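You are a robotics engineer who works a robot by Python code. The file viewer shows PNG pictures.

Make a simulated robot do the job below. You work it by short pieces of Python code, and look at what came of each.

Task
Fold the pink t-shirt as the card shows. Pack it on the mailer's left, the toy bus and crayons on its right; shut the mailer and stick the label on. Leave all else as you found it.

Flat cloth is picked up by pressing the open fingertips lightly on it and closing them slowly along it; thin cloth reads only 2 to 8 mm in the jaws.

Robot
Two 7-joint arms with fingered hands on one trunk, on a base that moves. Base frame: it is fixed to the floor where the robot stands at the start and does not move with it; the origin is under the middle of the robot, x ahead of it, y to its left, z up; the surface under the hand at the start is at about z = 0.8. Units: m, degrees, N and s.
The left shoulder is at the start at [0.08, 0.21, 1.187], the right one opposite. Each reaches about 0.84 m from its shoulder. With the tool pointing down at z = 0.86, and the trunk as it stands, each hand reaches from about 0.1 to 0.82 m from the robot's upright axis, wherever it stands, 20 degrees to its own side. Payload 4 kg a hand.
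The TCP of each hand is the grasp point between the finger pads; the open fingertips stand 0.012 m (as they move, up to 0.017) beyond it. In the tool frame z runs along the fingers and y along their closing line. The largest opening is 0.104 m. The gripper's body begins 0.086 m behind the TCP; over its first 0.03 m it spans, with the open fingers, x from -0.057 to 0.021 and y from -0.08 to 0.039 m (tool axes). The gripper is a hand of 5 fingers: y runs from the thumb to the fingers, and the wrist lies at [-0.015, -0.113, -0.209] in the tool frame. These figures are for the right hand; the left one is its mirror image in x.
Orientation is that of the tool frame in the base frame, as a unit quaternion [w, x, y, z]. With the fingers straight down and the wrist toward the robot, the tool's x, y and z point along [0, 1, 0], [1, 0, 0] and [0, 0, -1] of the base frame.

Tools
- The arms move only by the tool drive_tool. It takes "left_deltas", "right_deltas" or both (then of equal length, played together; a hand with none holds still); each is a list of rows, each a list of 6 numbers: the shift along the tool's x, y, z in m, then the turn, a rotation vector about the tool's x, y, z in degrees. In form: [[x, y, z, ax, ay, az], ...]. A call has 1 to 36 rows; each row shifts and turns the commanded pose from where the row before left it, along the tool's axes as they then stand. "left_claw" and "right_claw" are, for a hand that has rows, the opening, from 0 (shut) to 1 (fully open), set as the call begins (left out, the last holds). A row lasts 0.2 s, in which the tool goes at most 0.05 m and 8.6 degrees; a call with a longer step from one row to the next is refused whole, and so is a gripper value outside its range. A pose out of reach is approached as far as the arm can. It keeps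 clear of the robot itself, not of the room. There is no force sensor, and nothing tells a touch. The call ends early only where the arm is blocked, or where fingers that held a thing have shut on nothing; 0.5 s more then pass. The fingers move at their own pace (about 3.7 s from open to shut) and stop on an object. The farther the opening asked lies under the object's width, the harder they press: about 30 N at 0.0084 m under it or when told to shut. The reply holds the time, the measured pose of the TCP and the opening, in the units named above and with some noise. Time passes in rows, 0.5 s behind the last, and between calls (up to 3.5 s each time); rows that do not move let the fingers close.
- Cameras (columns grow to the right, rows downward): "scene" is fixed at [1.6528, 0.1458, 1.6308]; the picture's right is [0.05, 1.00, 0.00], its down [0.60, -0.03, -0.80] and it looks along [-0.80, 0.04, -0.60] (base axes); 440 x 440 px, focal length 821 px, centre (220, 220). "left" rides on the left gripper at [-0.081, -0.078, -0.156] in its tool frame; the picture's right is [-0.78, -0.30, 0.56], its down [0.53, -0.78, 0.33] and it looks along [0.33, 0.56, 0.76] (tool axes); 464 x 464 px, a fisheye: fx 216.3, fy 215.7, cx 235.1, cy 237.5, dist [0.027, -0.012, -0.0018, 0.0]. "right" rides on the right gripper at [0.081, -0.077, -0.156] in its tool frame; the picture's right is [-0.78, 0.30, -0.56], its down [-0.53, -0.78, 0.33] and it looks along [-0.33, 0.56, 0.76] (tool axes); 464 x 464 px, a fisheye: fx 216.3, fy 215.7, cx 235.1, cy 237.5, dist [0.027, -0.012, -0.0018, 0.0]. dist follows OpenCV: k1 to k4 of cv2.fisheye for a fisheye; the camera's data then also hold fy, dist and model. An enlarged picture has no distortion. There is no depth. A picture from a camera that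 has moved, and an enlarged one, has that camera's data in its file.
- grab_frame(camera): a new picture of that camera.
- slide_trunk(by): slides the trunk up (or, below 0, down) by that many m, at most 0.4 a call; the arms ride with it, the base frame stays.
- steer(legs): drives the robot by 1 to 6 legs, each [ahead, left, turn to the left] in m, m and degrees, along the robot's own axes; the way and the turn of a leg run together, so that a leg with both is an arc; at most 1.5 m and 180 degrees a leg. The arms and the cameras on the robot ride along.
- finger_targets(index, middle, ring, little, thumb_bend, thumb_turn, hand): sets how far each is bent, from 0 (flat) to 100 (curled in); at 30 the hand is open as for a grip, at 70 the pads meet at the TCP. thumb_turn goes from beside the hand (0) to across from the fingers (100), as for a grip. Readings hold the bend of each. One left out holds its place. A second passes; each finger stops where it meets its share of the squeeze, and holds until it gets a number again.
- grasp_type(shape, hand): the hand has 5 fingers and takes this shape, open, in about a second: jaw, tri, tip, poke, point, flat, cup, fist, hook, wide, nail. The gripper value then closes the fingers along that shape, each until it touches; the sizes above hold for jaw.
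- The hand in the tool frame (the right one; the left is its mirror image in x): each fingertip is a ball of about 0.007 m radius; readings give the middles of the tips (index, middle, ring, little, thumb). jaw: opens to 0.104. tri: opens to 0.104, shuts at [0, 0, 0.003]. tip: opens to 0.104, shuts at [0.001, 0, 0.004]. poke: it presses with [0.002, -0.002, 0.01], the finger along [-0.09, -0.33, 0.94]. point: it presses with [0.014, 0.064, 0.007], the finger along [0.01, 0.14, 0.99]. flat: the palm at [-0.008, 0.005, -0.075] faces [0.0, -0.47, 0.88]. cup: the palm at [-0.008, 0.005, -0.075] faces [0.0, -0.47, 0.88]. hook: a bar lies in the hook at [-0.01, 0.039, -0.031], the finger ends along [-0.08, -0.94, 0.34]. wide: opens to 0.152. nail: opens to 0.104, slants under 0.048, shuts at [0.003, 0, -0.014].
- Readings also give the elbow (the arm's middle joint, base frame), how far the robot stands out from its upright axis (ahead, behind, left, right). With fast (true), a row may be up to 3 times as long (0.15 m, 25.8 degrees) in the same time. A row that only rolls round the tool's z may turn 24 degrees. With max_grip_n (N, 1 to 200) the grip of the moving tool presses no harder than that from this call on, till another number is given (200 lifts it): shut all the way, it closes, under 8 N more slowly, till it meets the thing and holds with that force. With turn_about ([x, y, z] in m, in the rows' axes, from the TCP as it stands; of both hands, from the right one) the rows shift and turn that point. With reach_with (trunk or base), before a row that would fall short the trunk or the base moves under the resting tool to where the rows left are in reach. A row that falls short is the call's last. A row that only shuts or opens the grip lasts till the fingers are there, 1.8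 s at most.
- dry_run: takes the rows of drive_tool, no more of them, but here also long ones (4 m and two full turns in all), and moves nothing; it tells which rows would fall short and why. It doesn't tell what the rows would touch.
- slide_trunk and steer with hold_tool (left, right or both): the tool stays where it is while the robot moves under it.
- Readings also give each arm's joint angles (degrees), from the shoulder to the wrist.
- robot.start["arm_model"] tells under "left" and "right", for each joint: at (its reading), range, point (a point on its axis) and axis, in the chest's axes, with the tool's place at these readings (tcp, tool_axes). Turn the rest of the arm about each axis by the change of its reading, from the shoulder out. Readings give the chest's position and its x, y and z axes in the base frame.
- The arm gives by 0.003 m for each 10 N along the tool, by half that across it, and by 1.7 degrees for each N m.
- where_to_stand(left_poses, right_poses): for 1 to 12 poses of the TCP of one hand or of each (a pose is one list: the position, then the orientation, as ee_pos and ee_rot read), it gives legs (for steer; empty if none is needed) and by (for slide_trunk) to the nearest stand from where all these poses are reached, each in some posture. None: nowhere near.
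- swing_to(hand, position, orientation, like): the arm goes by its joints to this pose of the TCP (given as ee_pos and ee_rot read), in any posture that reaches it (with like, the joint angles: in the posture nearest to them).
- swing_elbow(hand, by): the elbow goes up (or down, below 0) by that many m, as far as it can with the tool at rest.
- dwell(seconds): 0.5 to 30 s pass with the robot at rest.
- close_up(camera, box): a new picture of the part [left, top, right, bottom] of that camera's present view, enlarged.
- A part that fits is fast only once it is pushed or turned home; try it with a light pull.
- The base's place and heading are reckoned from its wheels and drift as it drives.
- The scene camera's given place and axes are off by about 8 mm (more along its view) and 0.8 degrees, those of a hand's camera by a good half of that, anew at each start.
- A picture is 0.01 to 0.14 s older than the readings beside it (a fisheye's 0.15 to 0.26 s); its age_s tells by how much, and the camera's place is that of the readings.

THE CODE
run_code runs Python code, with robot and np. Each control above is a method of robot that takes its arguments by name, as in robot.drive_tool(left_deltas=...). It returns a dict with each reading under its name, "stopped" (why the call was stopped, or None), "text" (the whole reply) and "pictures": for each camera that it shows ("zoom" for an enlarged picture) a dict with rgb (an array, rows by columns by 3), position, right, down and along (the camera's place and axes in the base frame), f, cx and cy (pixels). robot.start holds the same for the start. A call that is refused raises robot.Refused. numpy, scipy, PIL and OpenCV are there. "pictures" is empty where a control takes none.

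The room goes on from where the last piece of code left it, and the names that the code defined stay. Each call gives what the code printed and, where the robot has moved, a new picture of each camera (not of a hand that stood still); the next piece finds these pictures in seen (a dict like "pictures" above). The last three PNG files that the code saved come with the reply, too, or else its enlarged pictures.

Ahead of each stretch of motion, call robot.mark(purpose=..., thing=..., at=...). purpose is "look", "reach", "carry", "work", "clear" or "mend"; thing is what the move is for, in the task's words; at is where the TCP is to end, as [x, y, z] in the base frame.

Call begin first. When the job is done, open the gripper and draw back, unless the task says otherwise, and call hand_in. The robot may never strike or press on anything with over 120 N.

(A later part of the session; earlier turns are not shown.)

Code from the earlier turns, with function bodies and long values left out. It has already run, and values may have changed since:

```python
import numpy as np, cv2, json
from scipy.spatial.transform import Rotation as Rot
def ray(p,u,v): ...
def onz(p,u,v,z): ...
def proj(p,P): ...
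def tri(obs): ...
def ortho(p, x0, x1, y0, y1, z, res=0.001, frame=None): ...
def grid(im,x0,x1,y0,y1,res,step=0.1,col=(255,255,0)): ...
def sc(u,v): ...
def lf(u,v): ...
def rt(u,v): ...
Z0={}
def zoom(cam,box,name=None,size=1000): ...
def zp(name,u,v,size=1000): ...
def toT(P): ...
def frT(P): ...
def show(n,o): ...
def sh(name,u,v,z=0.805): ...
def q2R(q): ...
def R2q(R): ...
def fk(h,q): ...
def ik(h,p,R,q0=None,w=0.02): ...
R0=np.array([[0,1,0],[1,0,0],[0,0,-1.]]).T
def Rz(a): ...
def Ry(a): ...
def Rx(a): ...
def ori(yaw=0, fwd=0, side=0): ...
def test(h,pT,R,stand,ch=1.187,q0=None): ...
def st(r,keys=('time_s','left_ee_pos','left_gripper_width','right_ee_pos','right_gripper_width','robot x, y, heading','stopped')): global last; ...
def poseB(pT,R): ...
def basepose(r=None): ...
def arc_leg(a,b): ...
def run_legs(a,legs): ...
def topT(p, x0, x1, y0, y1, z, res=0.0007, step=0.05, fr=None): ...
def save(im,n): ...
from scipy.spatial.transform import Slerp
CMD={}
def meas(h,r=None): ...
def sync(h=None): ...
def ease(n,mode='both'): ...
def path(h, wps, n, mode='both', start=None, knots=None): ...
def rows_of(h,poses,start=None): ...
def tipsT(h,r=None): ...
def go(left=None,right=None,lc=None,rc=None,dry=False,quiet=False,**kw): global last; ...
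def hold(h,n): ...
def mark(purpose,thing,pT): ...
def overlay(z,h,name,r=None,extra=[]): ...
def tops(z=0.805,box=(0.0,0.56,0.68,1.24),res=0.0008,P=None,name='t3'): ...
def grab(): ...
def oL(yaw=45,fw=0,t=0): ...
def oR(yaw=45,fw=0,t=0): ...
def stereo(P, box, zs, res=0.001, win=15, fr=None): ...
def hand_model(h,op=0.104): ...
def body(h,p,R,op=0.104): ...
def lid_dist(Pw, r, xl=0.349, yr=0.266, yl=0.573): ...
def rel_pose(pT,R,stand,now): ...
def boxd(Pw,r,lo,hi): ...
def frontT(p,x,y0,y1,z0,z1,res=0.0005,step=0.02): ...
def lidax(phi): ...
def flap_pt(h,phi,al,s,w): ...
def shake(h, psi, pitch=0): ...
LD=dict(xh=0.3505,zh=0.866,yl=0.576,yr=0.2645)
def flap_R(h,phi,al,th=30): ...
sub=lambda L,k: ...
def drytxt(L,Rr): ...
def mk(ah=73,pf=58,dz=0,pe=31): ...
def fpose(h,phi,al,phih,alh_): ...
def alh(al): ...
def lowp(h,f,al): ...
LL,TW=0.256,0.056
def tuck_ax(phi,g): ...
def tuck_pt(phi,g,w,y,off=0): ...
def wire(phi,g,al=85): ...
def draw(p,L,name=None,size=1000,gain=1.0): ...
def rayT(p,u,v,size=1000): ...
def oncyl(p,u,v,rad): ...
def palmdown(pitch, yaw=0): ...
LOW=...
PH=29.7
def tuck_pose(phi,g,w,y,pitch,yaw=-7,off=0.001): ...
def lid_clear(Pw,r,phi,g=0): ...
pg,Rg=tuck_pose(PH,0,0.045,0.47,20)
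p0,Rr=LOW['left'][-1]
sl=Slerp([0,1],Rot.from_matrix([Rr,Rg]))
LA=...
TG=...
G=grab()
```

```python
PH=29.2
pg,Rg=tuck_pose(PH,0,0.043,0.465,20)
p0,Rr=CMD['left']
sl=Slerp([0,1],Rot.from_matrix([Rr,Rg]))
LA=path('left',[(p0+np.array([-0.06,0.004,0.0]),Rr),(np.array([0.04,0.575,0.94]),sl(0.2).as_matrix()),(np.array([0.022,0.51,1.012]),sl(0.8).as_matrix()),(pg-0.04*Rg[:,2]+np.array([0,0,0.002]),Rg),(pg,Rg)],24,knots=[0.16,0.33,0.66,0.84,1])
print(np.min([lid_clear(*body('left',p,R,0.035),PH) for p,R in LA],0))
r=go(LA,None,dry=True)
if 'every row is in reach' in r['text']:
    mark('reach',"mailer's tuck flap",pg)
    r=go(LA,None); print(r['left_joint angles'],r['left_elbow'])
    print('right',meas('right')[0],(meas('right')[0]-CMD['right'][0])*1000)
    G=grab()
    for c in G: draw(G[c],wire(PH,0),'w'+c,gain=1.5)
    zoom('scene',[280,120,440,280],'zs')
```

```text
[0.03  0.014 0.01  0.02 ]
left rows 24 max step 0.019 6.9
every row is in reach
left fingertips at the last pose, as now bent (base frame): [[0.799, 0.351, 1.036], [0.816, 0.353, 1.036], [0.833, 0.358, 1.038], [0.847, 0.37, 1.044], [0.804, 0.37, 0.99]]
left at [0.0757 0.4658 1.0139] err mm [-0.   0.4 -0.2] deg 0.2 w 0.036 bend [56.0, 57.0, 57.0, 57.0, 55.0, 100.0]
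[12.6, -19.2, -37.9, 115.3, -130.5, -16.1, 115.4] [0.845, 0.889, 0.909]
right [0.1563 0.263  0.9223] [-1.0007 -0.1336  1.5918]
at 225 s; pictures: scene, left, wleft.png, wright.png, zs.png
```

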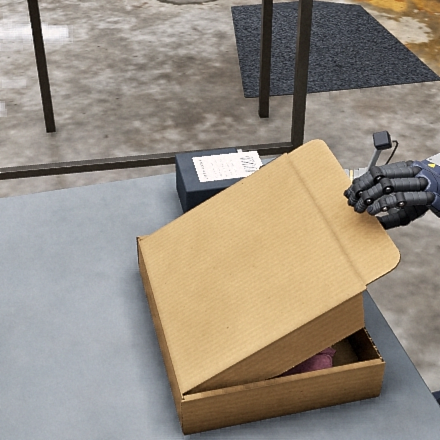

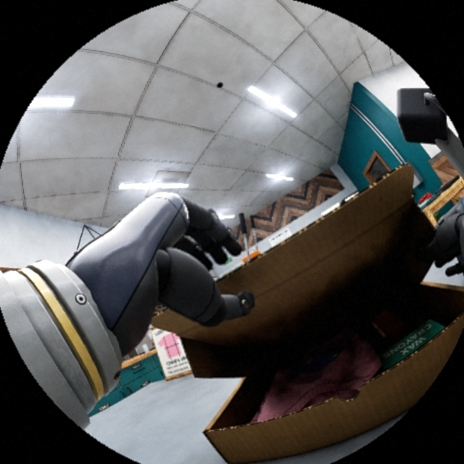

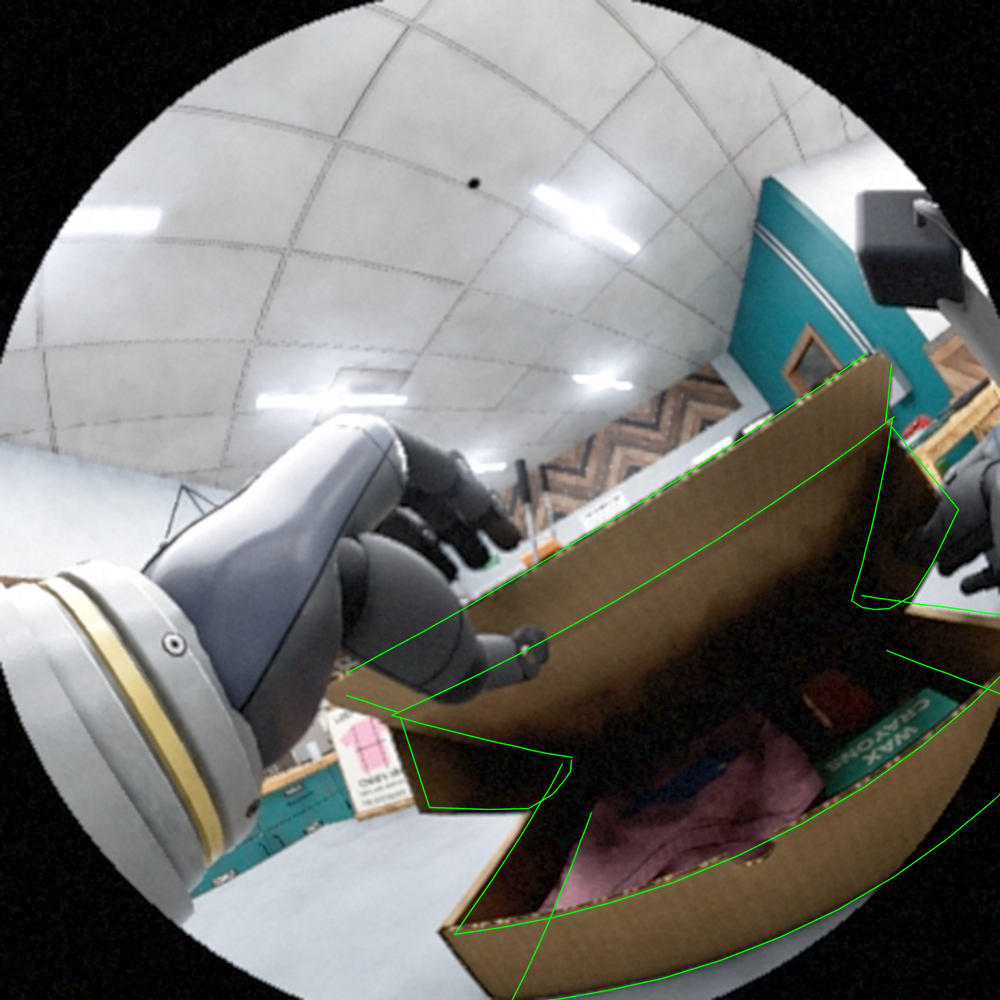

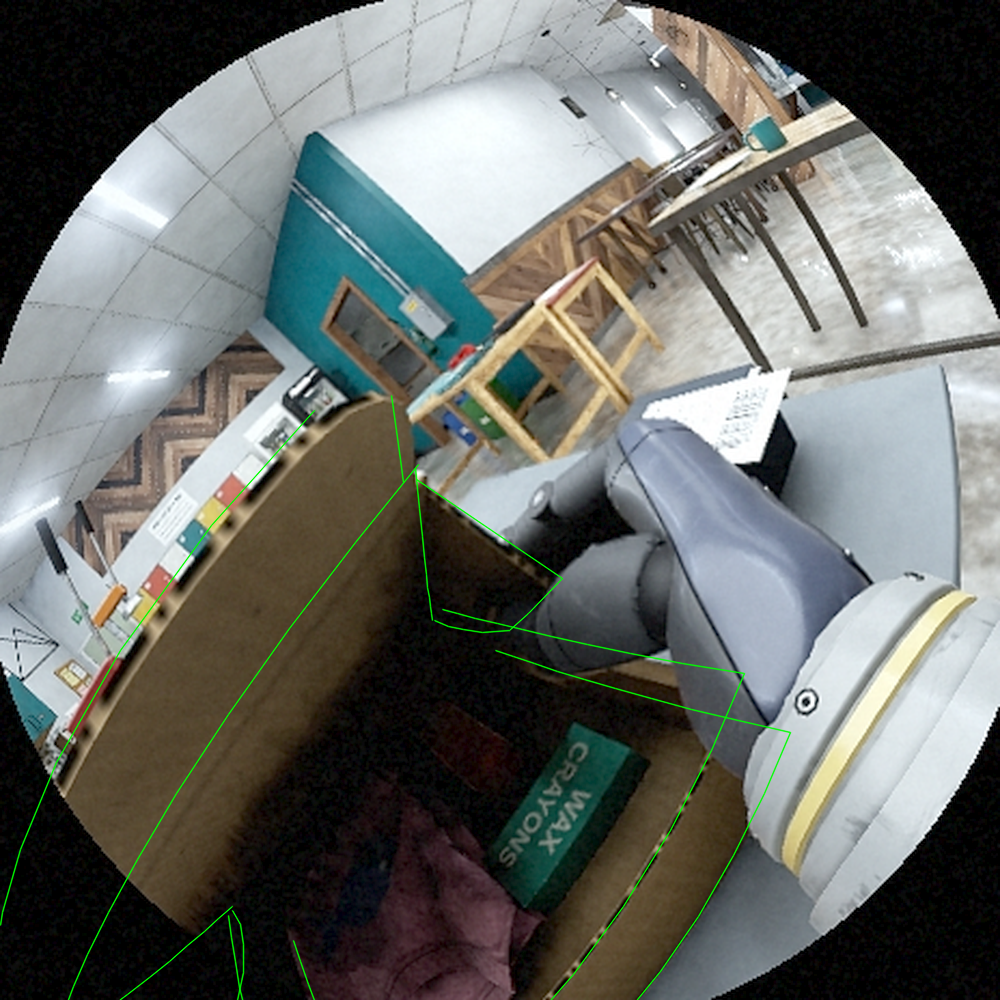

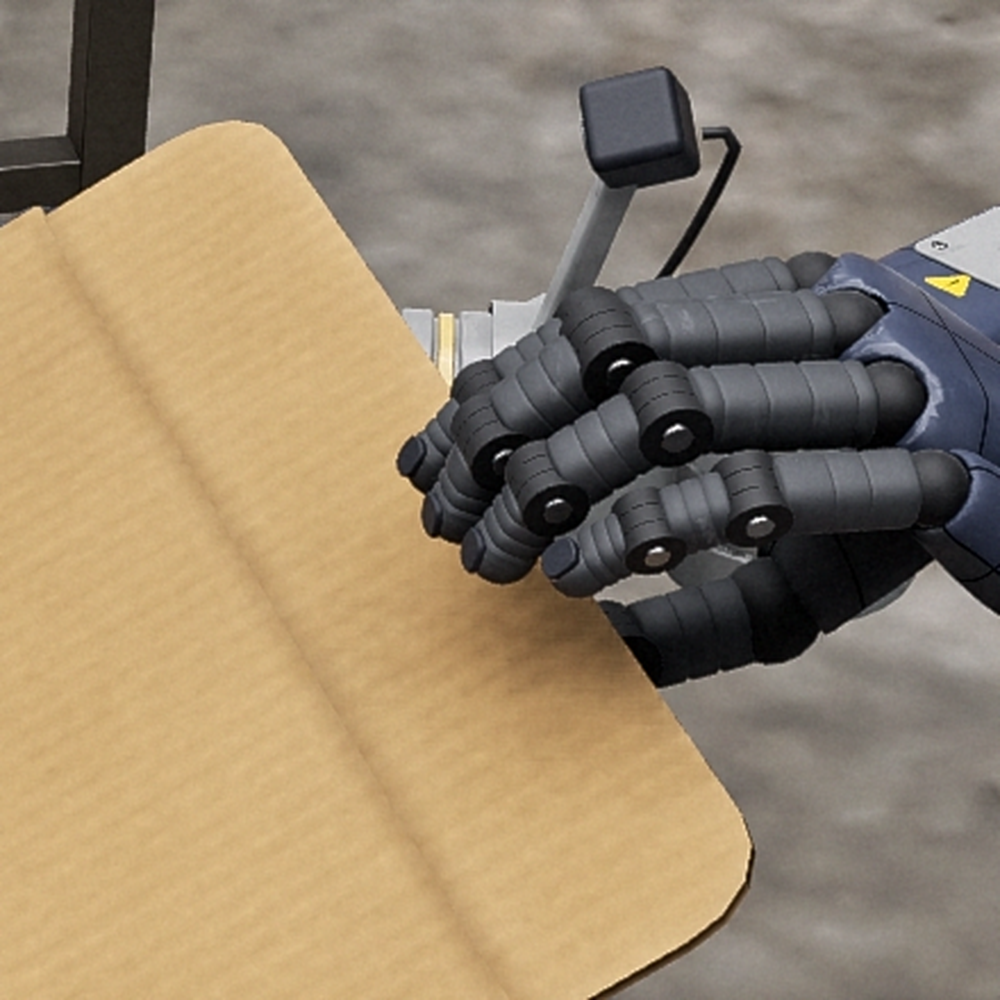

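```python
r=go(hold('left',1),None,lc=0,max_grip_n=12)
print(tipsT('left').round(4),'right err',(meas('right')[0]-CMD['right'][0])*1000)
p0,Rr=CMD['right']
Rb=ori(0,0); pb=np.array([0.305,0.375,0.96])
sl=Slerp([0,1],Rot.from_matrix([Rr,Rb]))
RA=path('right',[(p0+np.array([-0.06,-0.004,0.0]),Rr),(np.array([0.06,0.225,0.935]),sl(0.08).as_matrix()),(np.array([0.085,0.175,0.99]),sl(0.35).as_matrix()),(np.array([0.21,0.22,1.015]),sl(0.75).as_matrix()),(pb,Rb)],30,knots=[0.14,0.27,0.45,0.72,1])
LLow=[tuck_pose(f,0,0.043,0.465,20-(PH-f)*1.2) for f in np.r_[[PH]*10,PH-(PH-21)*np.array(ease(9,'both')),[21]*11]]
phs=np.r_[[PH]*10,PH-(PH-21)*np.array(ease(9,'both')),[21]*11]
q=np.array(last['right_joint angles'])
def ikT(h,pT,R,q0,ch=None):
    b=basepose(); Rb_=Rz(b[2]); c=np.array([0.003,0,ch or last['chest position'][2]]); o=np.array([b[0],b[1],0])
    q,e,ea,pts=ik(h,Rb_.T@(np.array(pT)-o)-c,Rb_.T@R,q0); return q,e,(pts+c)@Rb_.T+o
for (p,R),(pl,Rl),f in list(zip(RA,LLow,phs))+[((pb-np.array([0,0,0.108]),Rb),LLow[-1],21)]:
    A,ra=body('right',p,R,0.035); B,rb=body('left',pl,Rl,0.0)
    q,e,W=ikT('right',p,R,q); FA=np.array([W[3]*(1-t)+W[5]*t for t in np.linspace(0,1,12)])
    print(p.round(3),lid_clear(A,ra,f),'L',round(float((np.linalg.norm(A[:,None]-B[None],axis=2)-ra[:,None]-rb[None]).min()),3),'lab',round(float(boxd(A,ra,(0.08,0.055,0.8),(0.235,0.18,0.87)).min()),3),'fore',min(lid_clear(FA,np.full(12,0.045),f)),W[3].round(2),round(e,3))
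print(drytxt(LLow+[LLow[-1]]*2,RA+[(pb-np.array([0,0,0.054]),Rb),(pb-np.array([0,0,0.108]),Rb)]))
```

```text
left at [0.0754 0.4659 1.0133] err mm [-0.3  0.4 -0.8] deg 0.2 w 0.0 bend [70.0, 71.0, 71.0, 71.0, 67.0, 100.0]
[[0.0785 0.4605 1.014 ]
 [0.0802 0.4755 1.0152]
 [0.08   0.4939 1.0139]
 [0.0707 0.5101 1.0196]
 [0.0745 0.4662 1.0019]] right err [-0.7427  0.1183  1.9918]
[0.151 0.263 0.921] (0.03, 0.051, 0.01, 0.023) L 0.046 lab 0.017 fore 0.121 [-0.36  0.21  0.89] 0.0
[0.14  0.263 0.921] (0.035, 0.056, 0.01, 0.023) L 0.043 lab 0.016 fore 0.132 [-0.37  0.21  0.89] 0.0
[0.124 0.262 0.921] (0.042, 0.059, 0.011, 0.023) L 0.041 lab 0.016 fore 0.148 [-0.39  0.22  0.9 ] 0.0
[0.109 0.261 0.921] (0.049, 0.06, 0.012, 0.024) L 0.042 lab 0.017 fore 0.162 [-0.4   0.22  0.9 ] 0.0
[0.096 0.259 0.921] (0.055, 0.062, 0.015, 0.026) L 0.044 lab 0.024 fore 0.174 [-0.41  0.18  0.9 ] 0.0
[0.083 0.253 0.922] (0.062, 0.066, 0.022, 0.034) L 0.053 lab 0.031 fore 0.19 [-0.42  0.18  0.91] 0.0
[0.07  0.243 0.927] (0.069, 0.072, 0.035, 0.048) L 0.066 lab 0.033 fore 0.201 [-0.44  0.18  0.92] 0.0
[0.061 0.231 0.932] (0.075, 0.077, 0.042, 0.059) L 0.08 lab 0.036 fore 0.206 [-0.46  0.17  0.92] 0.0
[0.06  0.22  0.938] (0.079, 0.076, 0.046, 0.066) L 0.093 lab 0.04 fore 0.205 [-0.46  0.17  0.93] 0.0
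[0.063 0.208 0.948] (0.076, 0.074, 0.05, 0.077) L 0.111 lab 0.049 fore 0.201 [-0.46  0.16  0.93] 0.0
[0.067 0.195 0.962] (0.073, 0.07, 0.058, 0.092) L 0.131 lab 0.062 fore 0.197 [-0.45  0.14  0.93] 0.0
[0.074 0.184 0.975] (0.072, 0.068, 0.068, 0.108) L 0.154 lab 0.076 fore 0.194 [-0.43  0.12  0.92] 0.0
[0.081 0.176 0.986] (0.072, 0.068, 0.075, 0.12) L 0.176 lab 0.089 fore 0.191 [-0.41  0.1   0.92] 0.0
[0.088 0.175 0.992] (0.07, 0.068, 0.075, 0.126) L 0.193 lab 0.098 fore 0.188 [-0.39  0.08  0.92] 0.0
[0.1   0.177 0.997] (0.067, 0.068, 0.071, 0.13) L 0.209 lab 0.106 fore 0.183 [-0.36  0.05  0.94] 0.0
[0.116 0.181 1.002] (0.063, 0.068, 0.066, 0.133) L 0.226 lab 0.113 fore 0.177 [-0.32  0.02  0.96] 0.0
[0.134 0.186 1.006] (0.064, 0.07, 0.064, 0.136) L 0.237 lab 0.119 fore 0.171 [-0.28 -0.01  0.99] 0.0
[0.153 0.193 1.01 ] (0.068, 0.074, 0.066, 0.137) L 0.234 lab 0.124 fore 0.175 [-0.27 -0.05  1.05] 0.012
[0.173 0.201 1.012] (0.071, 0.082, 0.07, 0.138) L 0.232 lab 0.128 fore 0.178 [-0.27 -0.05  1.05] 0.028
[0.192 0.21  1.014] (0.074, 0.09, 0.073, 0.139) L 0.23 lab 0.131 fore 0.179 [-0.27 -0.05  1.05] 0.044
[0.208 0.219 1.015] (0.076, 0.097, 0.076, 0.139) L 0.228 lab 0.133 fore 0.179 [-0.27 -0.05  1.05] 0.06
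[0.222 0.229 1.014] (0.077, 0.104, 0.077, 0.137) L 0.225 lab 0.134 fore 0.177 [-0.27 -0.05  1.05] 0.075
[0.235 0.243 1.011] (0.076, 0.11, 0.077, 0.133) L 0.22 lab 0.136 fore 0.173 [-0.27 -0.05  1.05] 0.09
[0.248 0.259 1.007] (0.075, 0.117, 0.077, 0.129) L 0.213 lab 0.139 fore 0.163 [-0.28 -0.05  1.04] 0.106
[0.261 0.279 1.   ] (0.074, 0.123, 0.077, 0.123) L 0.207 lab 0.145 fore 0.143 [-0.28 -0.02  1.01] 0.121
[0.273 0.3   0.992] (0.071, 0.13, 0.081, 0.116) L 0.201 lab 0.154 fore 0.116 [-0.29  0.02  0.96] 0.135
[0.284 0.324 0.983] (0.067, 0.136, 0.089, 0.107) L 0.194 lab 0.166 fore 0.086 [-0.31  0.08  0.92] 0.148
[0.295 0.349 0.972] (0.062, 0.143, 0.102, 0.096) L 0.189 lab 0.181 fore 0.07 [-0.33  0.18  0.89] 0.16
[0.302 0.366 0.964] (0.057, 0.147, 0.113, 0.088) L 0.188 lab 0.193 fore 0.098 [-0.1   0.39  1.08] 0.0
[0.305 0.375 0.96 ] (0.055, 0.15, 0.12, 0.084) L 0.187 lab 0.2 fore 0.098 [-0.1   0.39  1.09] 0.0
[0.305 0.375 0.852] (-0.01, 0.084, 0.086, -0.008) L 0.122 lab 0.171 fore 0.029 [-0.11  0.37  1.04] 0.0
every row is in reach
at 227 s; pictures: scene, left
```

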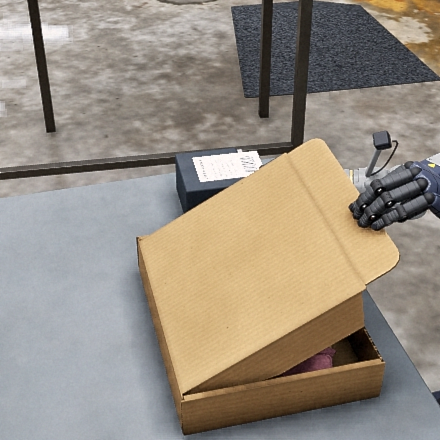

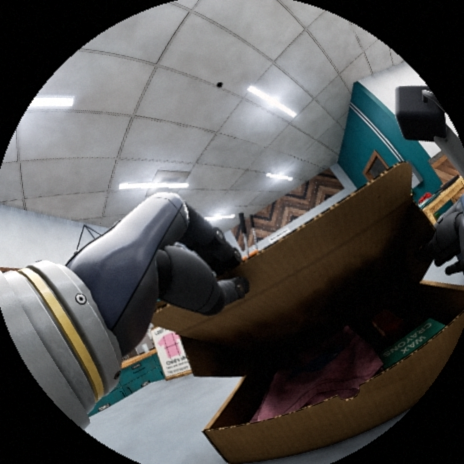

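```python
mark('clear',"mailer's right side flap",RA[5][0])
r=go(None,hold('right',1),rc=0.33,max_grip_n=200)
print('left err',(meas('left')[0]-CMD['left'][0])*1000)
OFFL=np.array([0,-0.004,0.0035])
def tpose(phi,g,w,pitch,y=0.465,yaw=-7,off=0.0):
    R=palmdown(pitch,yaw); return (tuck_pt(phi,g,w,y,off)-R@OFFL,R)
print(tpose(28.5,0,0.043,20)[0]-CMD['left'][0])
e=np.array(ease(10,'both'))
LLow=hold('left',9)+[tpose(28.5-7.5*t,4*t,0.043,20-13*t) for t in e]
t=drytxt(LLow,RA); print(t)
if t.startswith('every'):
    mark('reach',"mailer's back wall",pb)
    r=go(LLow,RA); print(r['right_joint angles'],toT(r['right_elbow']),r['left_joint angles'],r['chest position'])
    G=grab()
    for c in G: draw(G[c],wire(21,4),'w'+c,gain=1.3)
    zoom('scene',[160,200,400,440],'zs')
```

```text
right at [0.1567 0.2629 0.9214] err mm [-0.6 -0.2  0.7] deg 0.3 w 0.0322 bend [57.0, 57.0, 57.0, 57.0, 58.0, 100.0]
left err [ 0.15    0.3395 -0.611 ]
[-0.0004 -0.0002 -0.0005]
every row is in reach
left at [0.0563 0.4659 0.9739] err mm [-0.6  0.5 -0.8] deg 0.3 w 0.0005 bend [71.0, 71.0, 71.0, 71.0, 66.0, 100.0]
right at [0.3047 0.375  0.9608] err mm [-0.3  0.   0.8] deg 0.3 w 0.0322 bend [57.0, 57.0, 57.0, 57.0, 58.0, 100.0]
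[-22.7, 64.5, 14.3, 48.9, -20.6, -75.7, 10.3] [-0.0766  0.3128  1.041 ] [-22.2, -17.3, -11.1, 99.4, -150.6, -45.3, 141.8] [0.6601, 0.8136, 1.188]
at 235 s; pictures: scene, right, left, wleft.png, wright.png, zs.png
```

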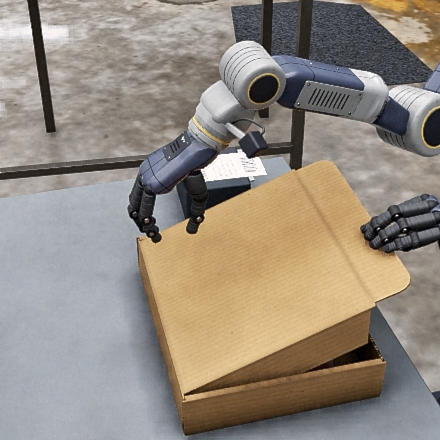

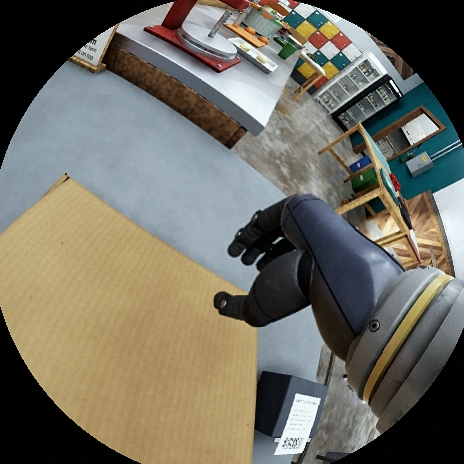

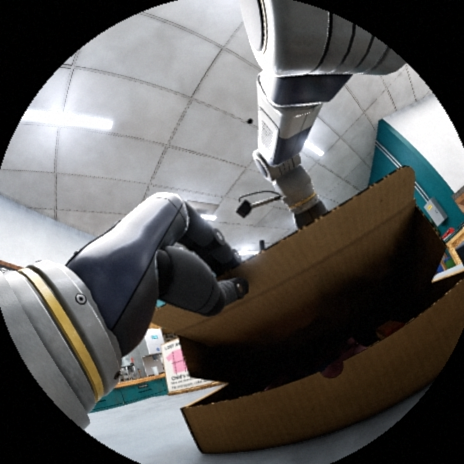

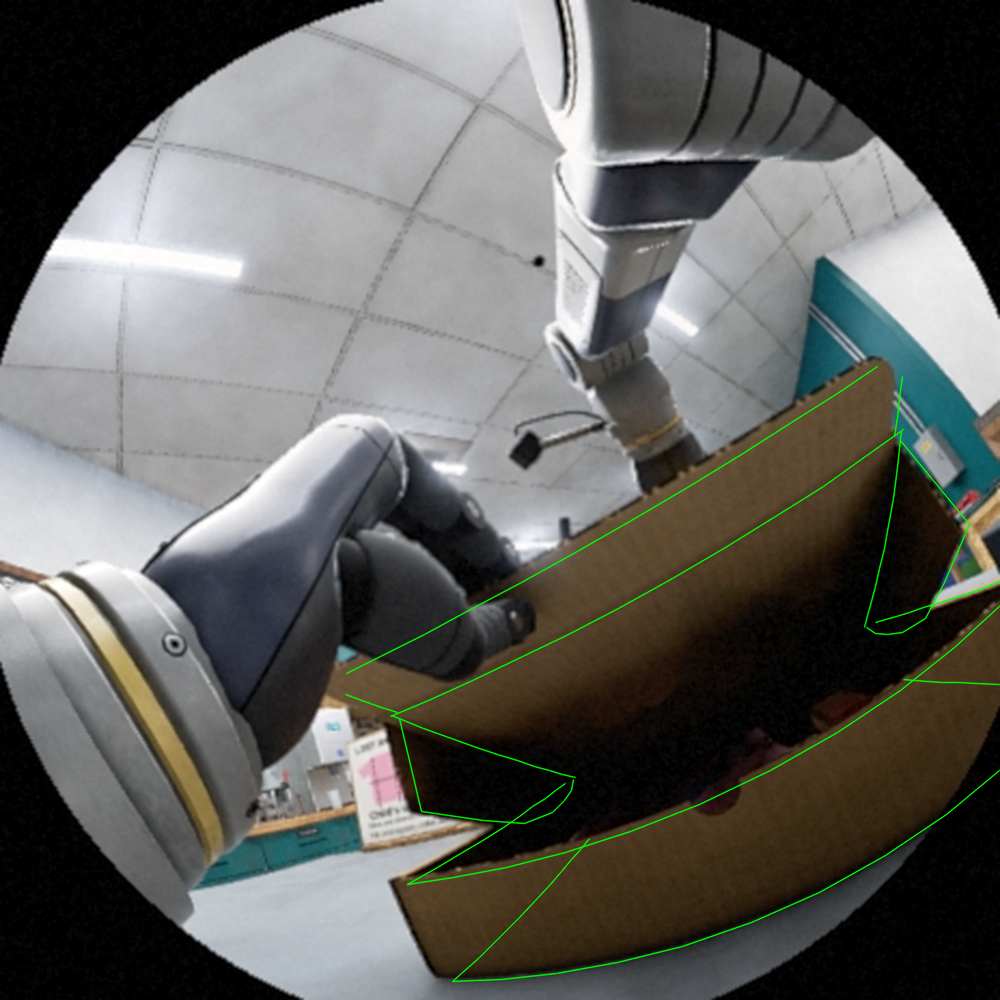

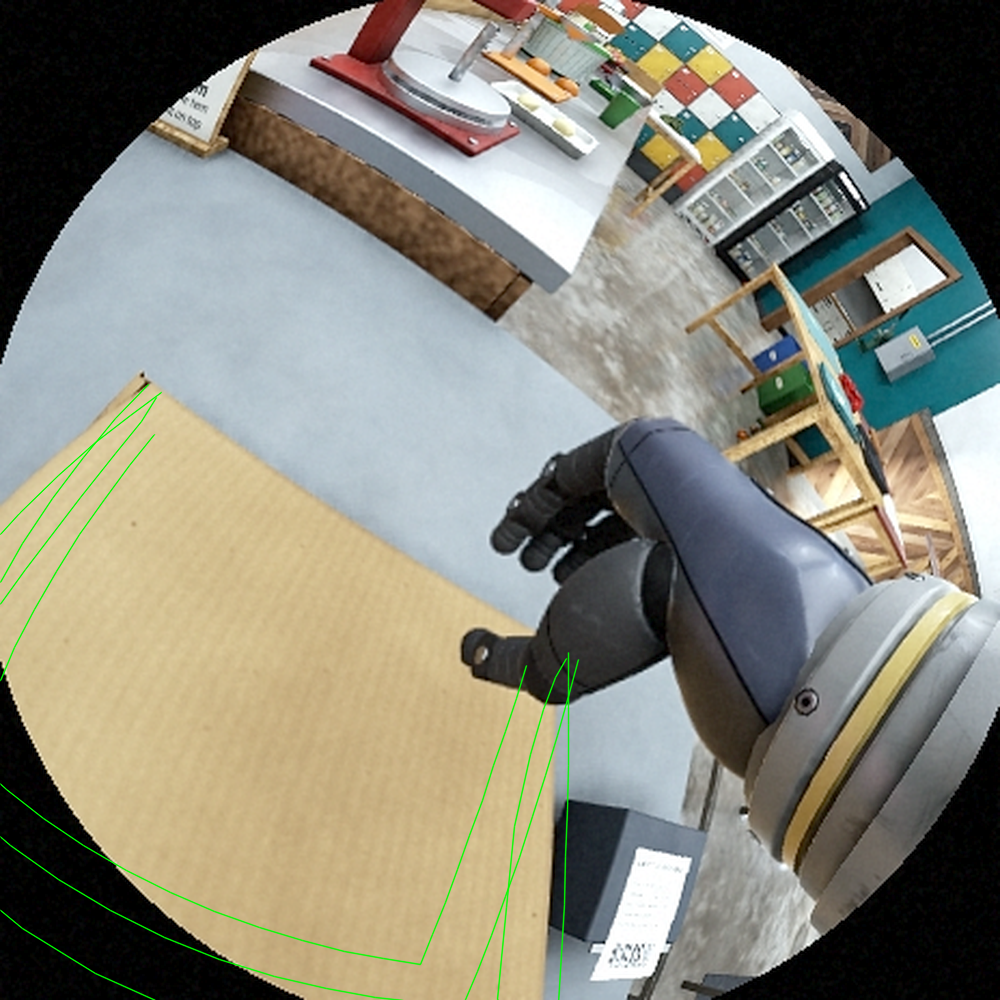

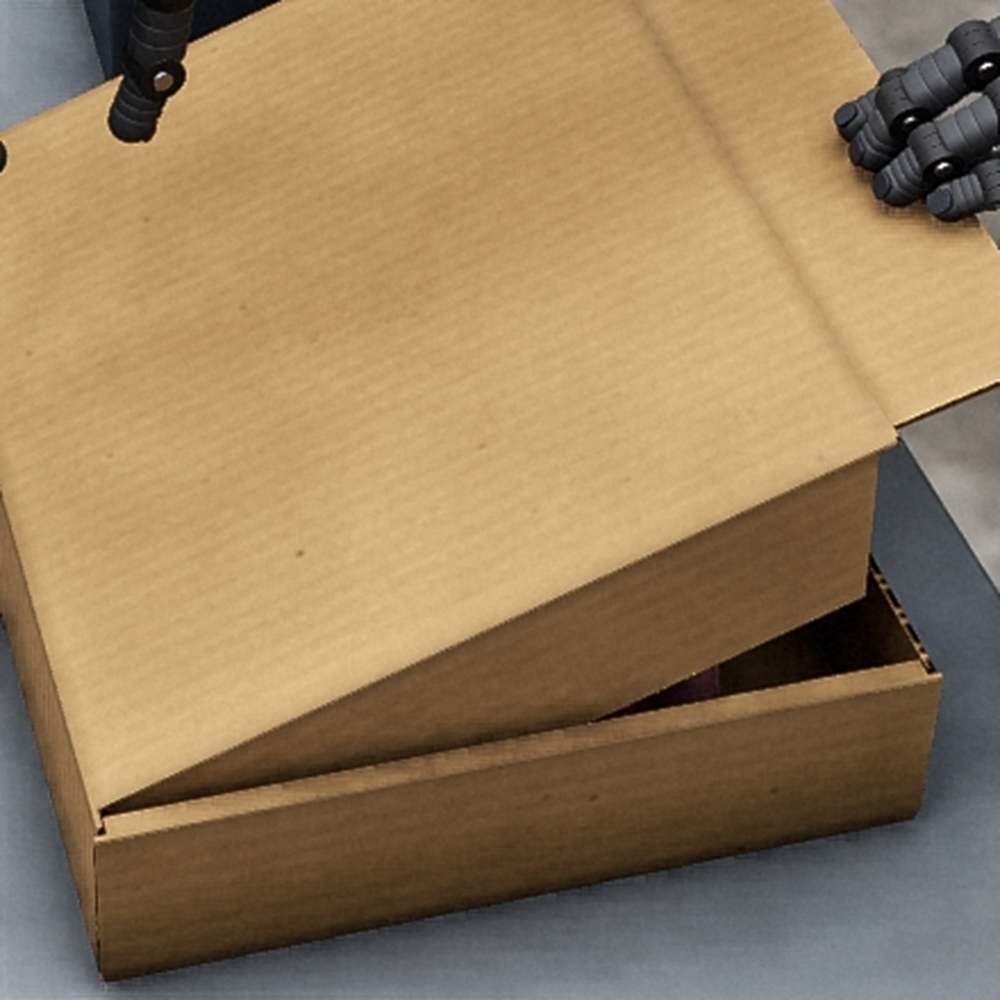

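```python
r=robot.finger_targets(index=50,middle=50,ring=50,little=50,thumb_bend=25,thumb_turn=0,hand='right'); st(r)
print(np.array(r['right_fingertips']),r['right_bend'])
G=grab()
save(topT(G['right'],0.20,0.42,0.22,0.62,0.8665,0.0004,0.02),'t3')
```

```text
{'time_s': 235.9, 'left_ee_pos': [0.8004, 0.3828, 0.9738], 'left_gripper_width': 0.0005, 'right_ee_pos': [0.7629, 0.121, 0.9609], 'right_gripper_width': 0.0915, 'robot x, y, heading': [0.6637, 0.8195, -78.1], 'stopped': None}
[[ 0.0056  0.0328  0.0038]
 [-0.0109  0.0335  0.0037]
 [-0.0284  0.0329 -0.0006]
 [-0.0422  0.0356 -0.0122]
 [ 0.0479 -0.0636 -0.009 ]] [50.0, 50.0, 50.0, 50.0, 28.0, 66.0]
at 236 s; pictures: scene, right, t3.png
```

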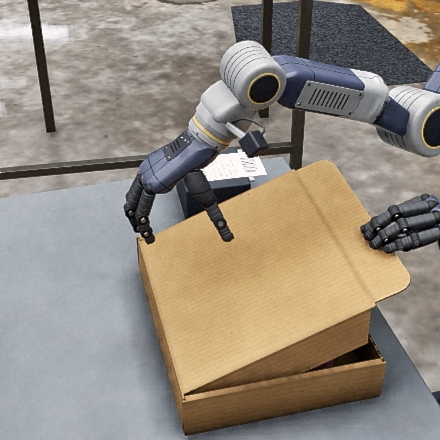

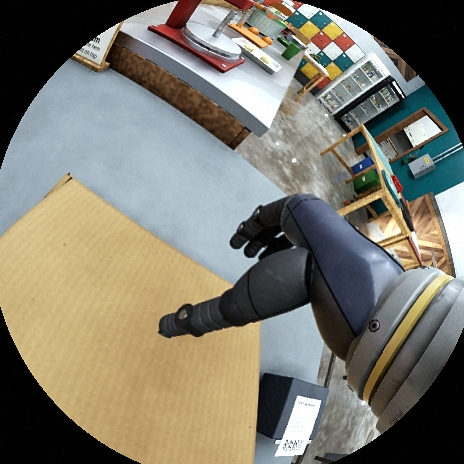

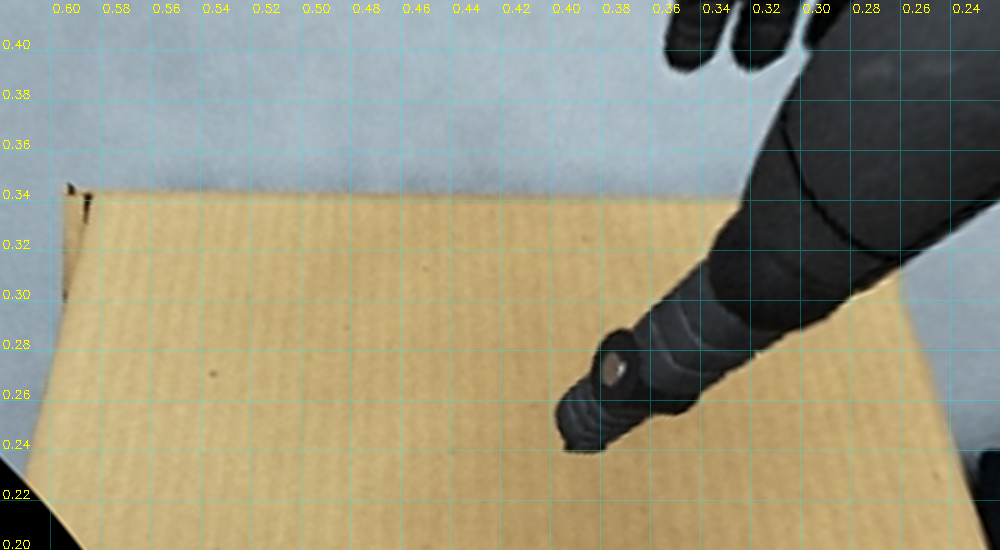

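```python
r=robot.dwell(seconds=0.5); st(r)
print(np.array(r['right_fingertips']),r['right_bend'])
```

```text
{'time_s': 236.4, 'left_ee_pos': [0.8004, 0.3828, 0.9738], 'left_gripper_width': 0.0005, 'right_ee_pos': [0.7629, 0.121, 0.961], 'right_gripper_width': 0.1014, 'robot x, y, heading': [0.6637, 0.8195, -78.1], 'stopped': None}
[[ 0.0056  0.0328  0.0038]
 [-0.0109  0.0335  0.0037]
 [-0.0284  0.0329 -0.0006]
 [-0.0422  0.0356 -0.0122]
 [ 0.072  -0.0587 -0.0226]] [50.0, 50.0, 50.0, 50.0, 34.0, 50.0]
at 236 s; pictures: scene, right
```

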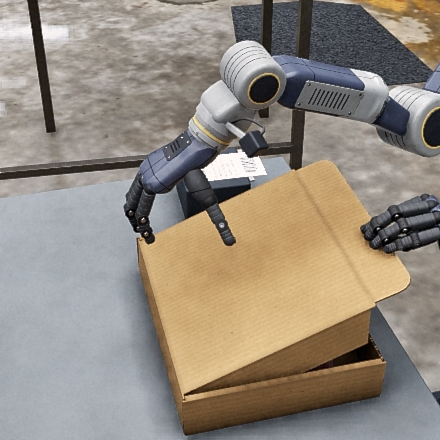

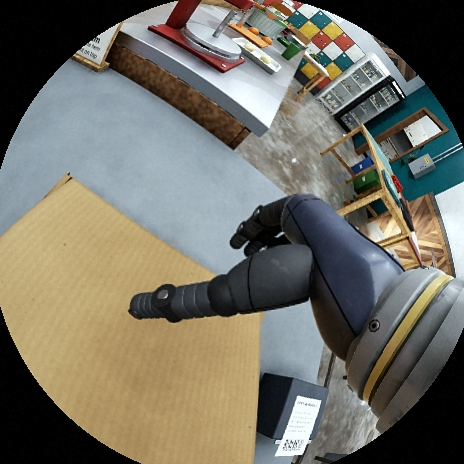

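```python
Rb=ori(0,-5); tipm=np.array([-0.003,0.033,0.0038])
pend=np.array([0.3497,0.385,0.848])-Rb@tipm
print(pend,Rb.round(2))
p1=pend+np.array([0.006,0,0.055])
A=path('right',[(p1,Rb)],8,mode='both'); B=path('right',[(pend+np.array([0.005,0,0.012]),Rb),(pend,Rb)],7,start=(p1,Rb),knots=[0.6,1])
t=drytxt(None,A+B); print(t)
if t.startswith('every'):
    mark('reach',"mailer's back wall",pend)
    r=go(None,A); th=np.array(r['right_fingertips'])[4]; print(th,r['right_bend'],toT(r['right_elbow']))
    tw=pend+Rb@th; c=lid_clear(tw[None],np.array([0.008]),20.5); print(tw,c)
    if c[0]>0.004:
        r=go(None,B); print(tipsT('right'),toT(r['right_elbow']),r['right_joint angles'],r['chest position'])
```

```text
[0.3172 0.388  0.8547] [[ 0.    1.   -0.09]
 [ 1.    0.    0.  ]
 [ 0.   -0.09 -1.  ]]
every row is in reach
right at [0.3222 0.3881 0.9106] err mm [-0.9  0.1  0.9] deg 0.2 w 0.1336 bend [50.0, 50.0, 50.0, 49.0, 29.0, 1.0]
[ 0.1084 -0.0317 -0.0823] [50.0, 50.0, 50.0, 49.0, 29.0, 1.0] [-0.0622  0.3087  1.065 ]
[0.2928 0.4964 0.9394] (0.043, 0.185, 0.091, 0.067)
right at [0.3167 0.3882 0.856 ] err mm [-0.4  0.2  1.3] deg 0.3 w 0.1336 bend [50.0, 50.0, 50.0, 49.0, 29.0, 1.0]
[[0.3491 0.3939 0.8495]
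 [0.3498 0.3774 0.8495]
 [0.3496 0.3599 0.8538]
 [0.3533 0.346  0.8651]
 [0.2918 0.4964 0.9409]] [-0.0722  0.3047  1.043 ] [-20.6, 64.8, 13.8, 28.4, -20.7, -61.0, 15.8] [0.6602, 0.8136, 1.188]
at 240 s; pictures: scene, right
```

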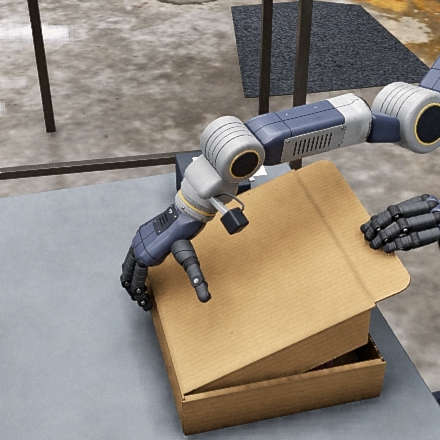

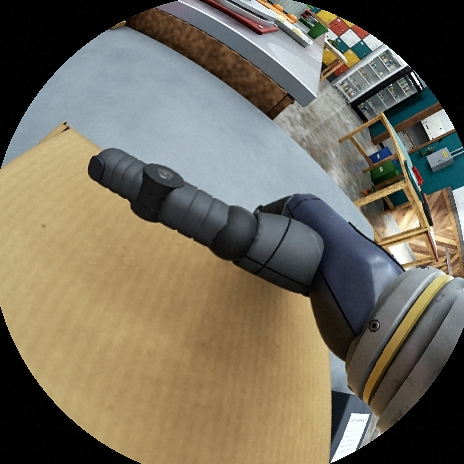

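```python
e=np.array(ease(12,'both'))
g_=4+46*e
TF=[tpose(21-1.0*t,g,0.043,np.interp(g,[4,14,30,50],[7,-9,-15,-15])) for t,g in zip(e,g_)]
print(np.min([lid_clear(*body('left',p,R,0.0),20,g) for (p,R),g in zip(TF,g_)],0), min(boxd(*body('left',p,R,0.0),(0.008,0,0.7),(1,1,0.8005)).min() for p,R in TF))
r=go(TF+[tpose(20,65,0.043,-12),tpose(19,80,0.04,10),tpose(14,100,0.033,35),tpose(9,100,0.03,35)],None,dry=True)
if 'every row is in reach' in r['text']:
    mark('work',"mailer's tuck flap",TF[-1][0])
    r=go(TF,None,lc=0,max_grip_n=22)
    print(tipsT('left').round(4),r['left_joint angles'],'right err',(meas('right')[0]-CMD['right'][0])*1000,r['right_bend'])
    G=grab(); draw(G['left'],wire(20,50),'wleft',gain=1.3)
    zoom('scene',[260,200,440,380],'zs')
```

```text
[ 0.031 -0.008  0.081  0.048] 0.04096885357861809
left rows 16 max step 0.023 25.0
every row is in reach
left fingertips at the last pose, as now bent (base frame): [[0.8, 0.348, 0.881], [0.817, 0.35, 0.882], [0.834, 0.354, 0.882], [0.848, 0.364, 0.891], [0.806, 0.357, 0.869]]
left at [0.0529 0.4665 0.9349] err mm [-4.9  0.9 -0.1] deg 0.5 w 0.0 bend [71.0, 71.0, 71.0, 71.0, 67.0, 100.0]
[[0.0553 0.4595 0.9367]
 [0.0569 0.4767 0.9382]
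 [0.0574 0.4941 0.9374]
 [0.0466 0.5105 0.9374]
 [0.0595 0.4658 0.925 ]] [-33.1, -4.4, 1.1, 67.5, -165.2, -81.8, 157.4] right err [ 2.7209 -1.3572  2.3383] [49.0, 50.0, 50.0, 49.0, 29.0, 1.0]
at 243 s; pictures: scene, right, left, wleft.png, zs.png
```

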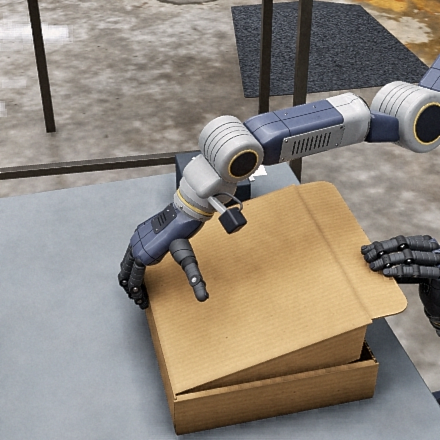

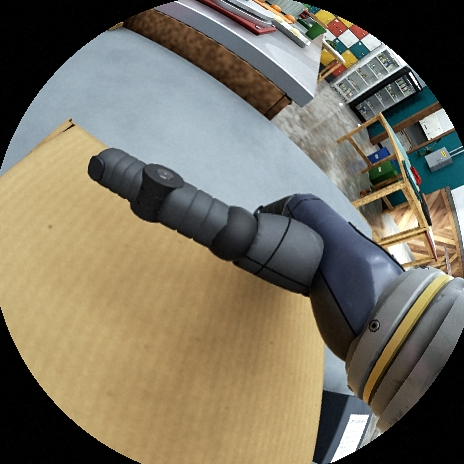

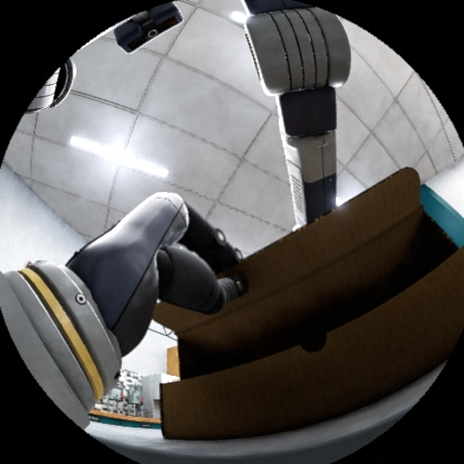

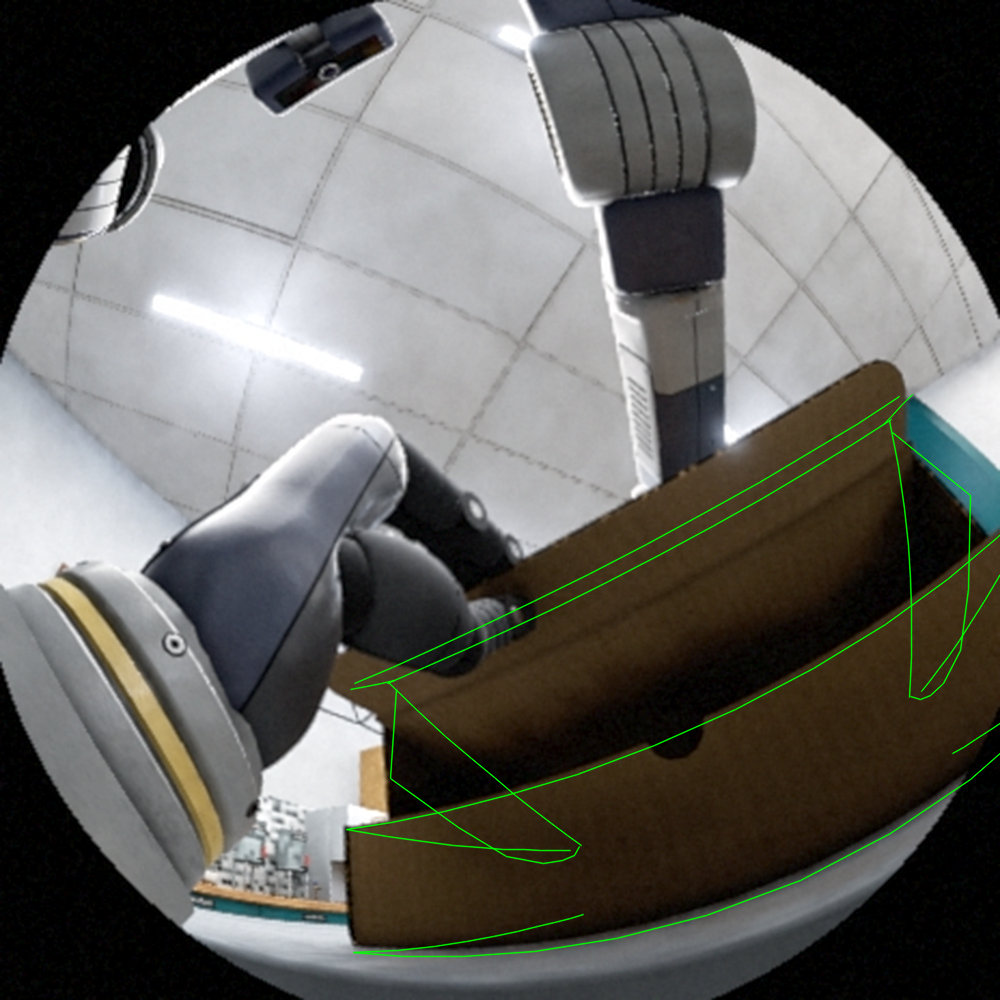

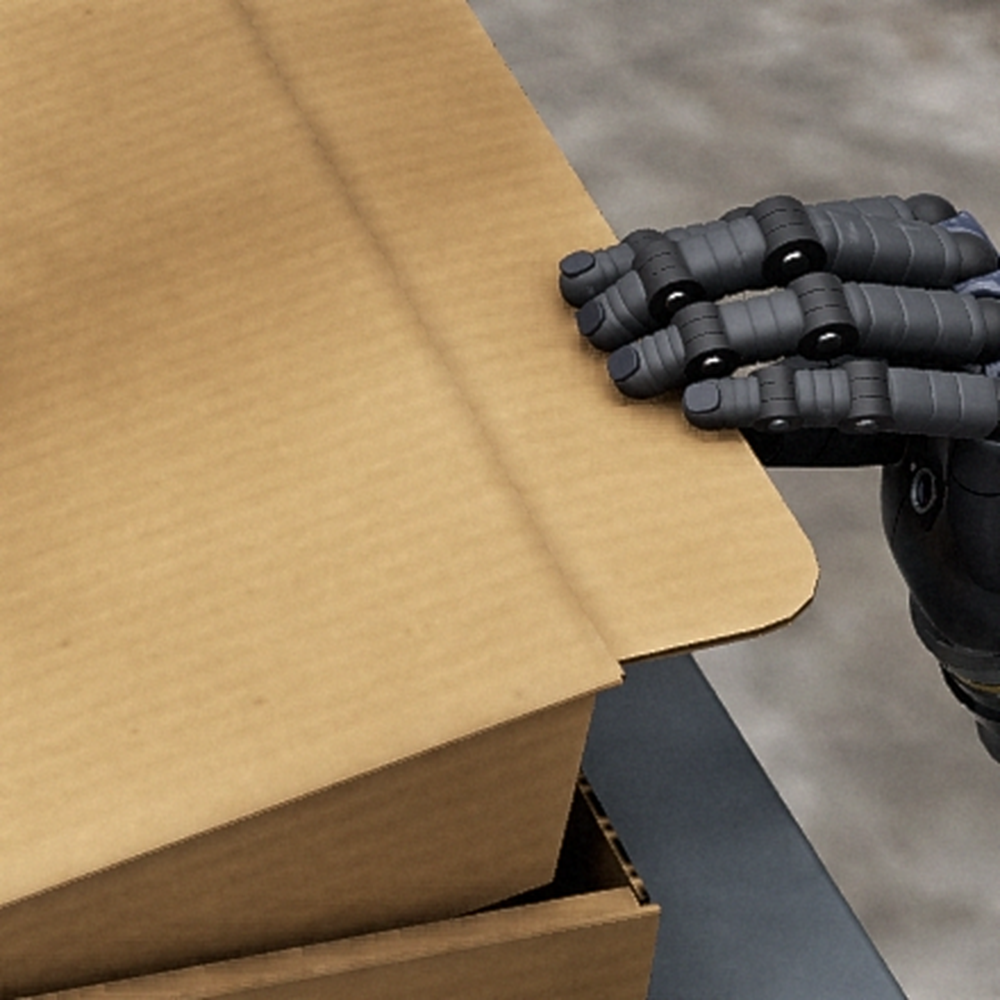

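```python
save(topT(G['right'],0.16,0.42,0.22,0.62,0.8665,0.0004,0.02),'t3')
zoom('scene',[150,260,410,440],'zs')
zoom('left',[120,130,464,464],'zl')
print(Z0['zs']['rgb'].shape)
```

```text
(440, 440, 3)
at 243 s; pictures: t3.png, zs.png, zl.png
```

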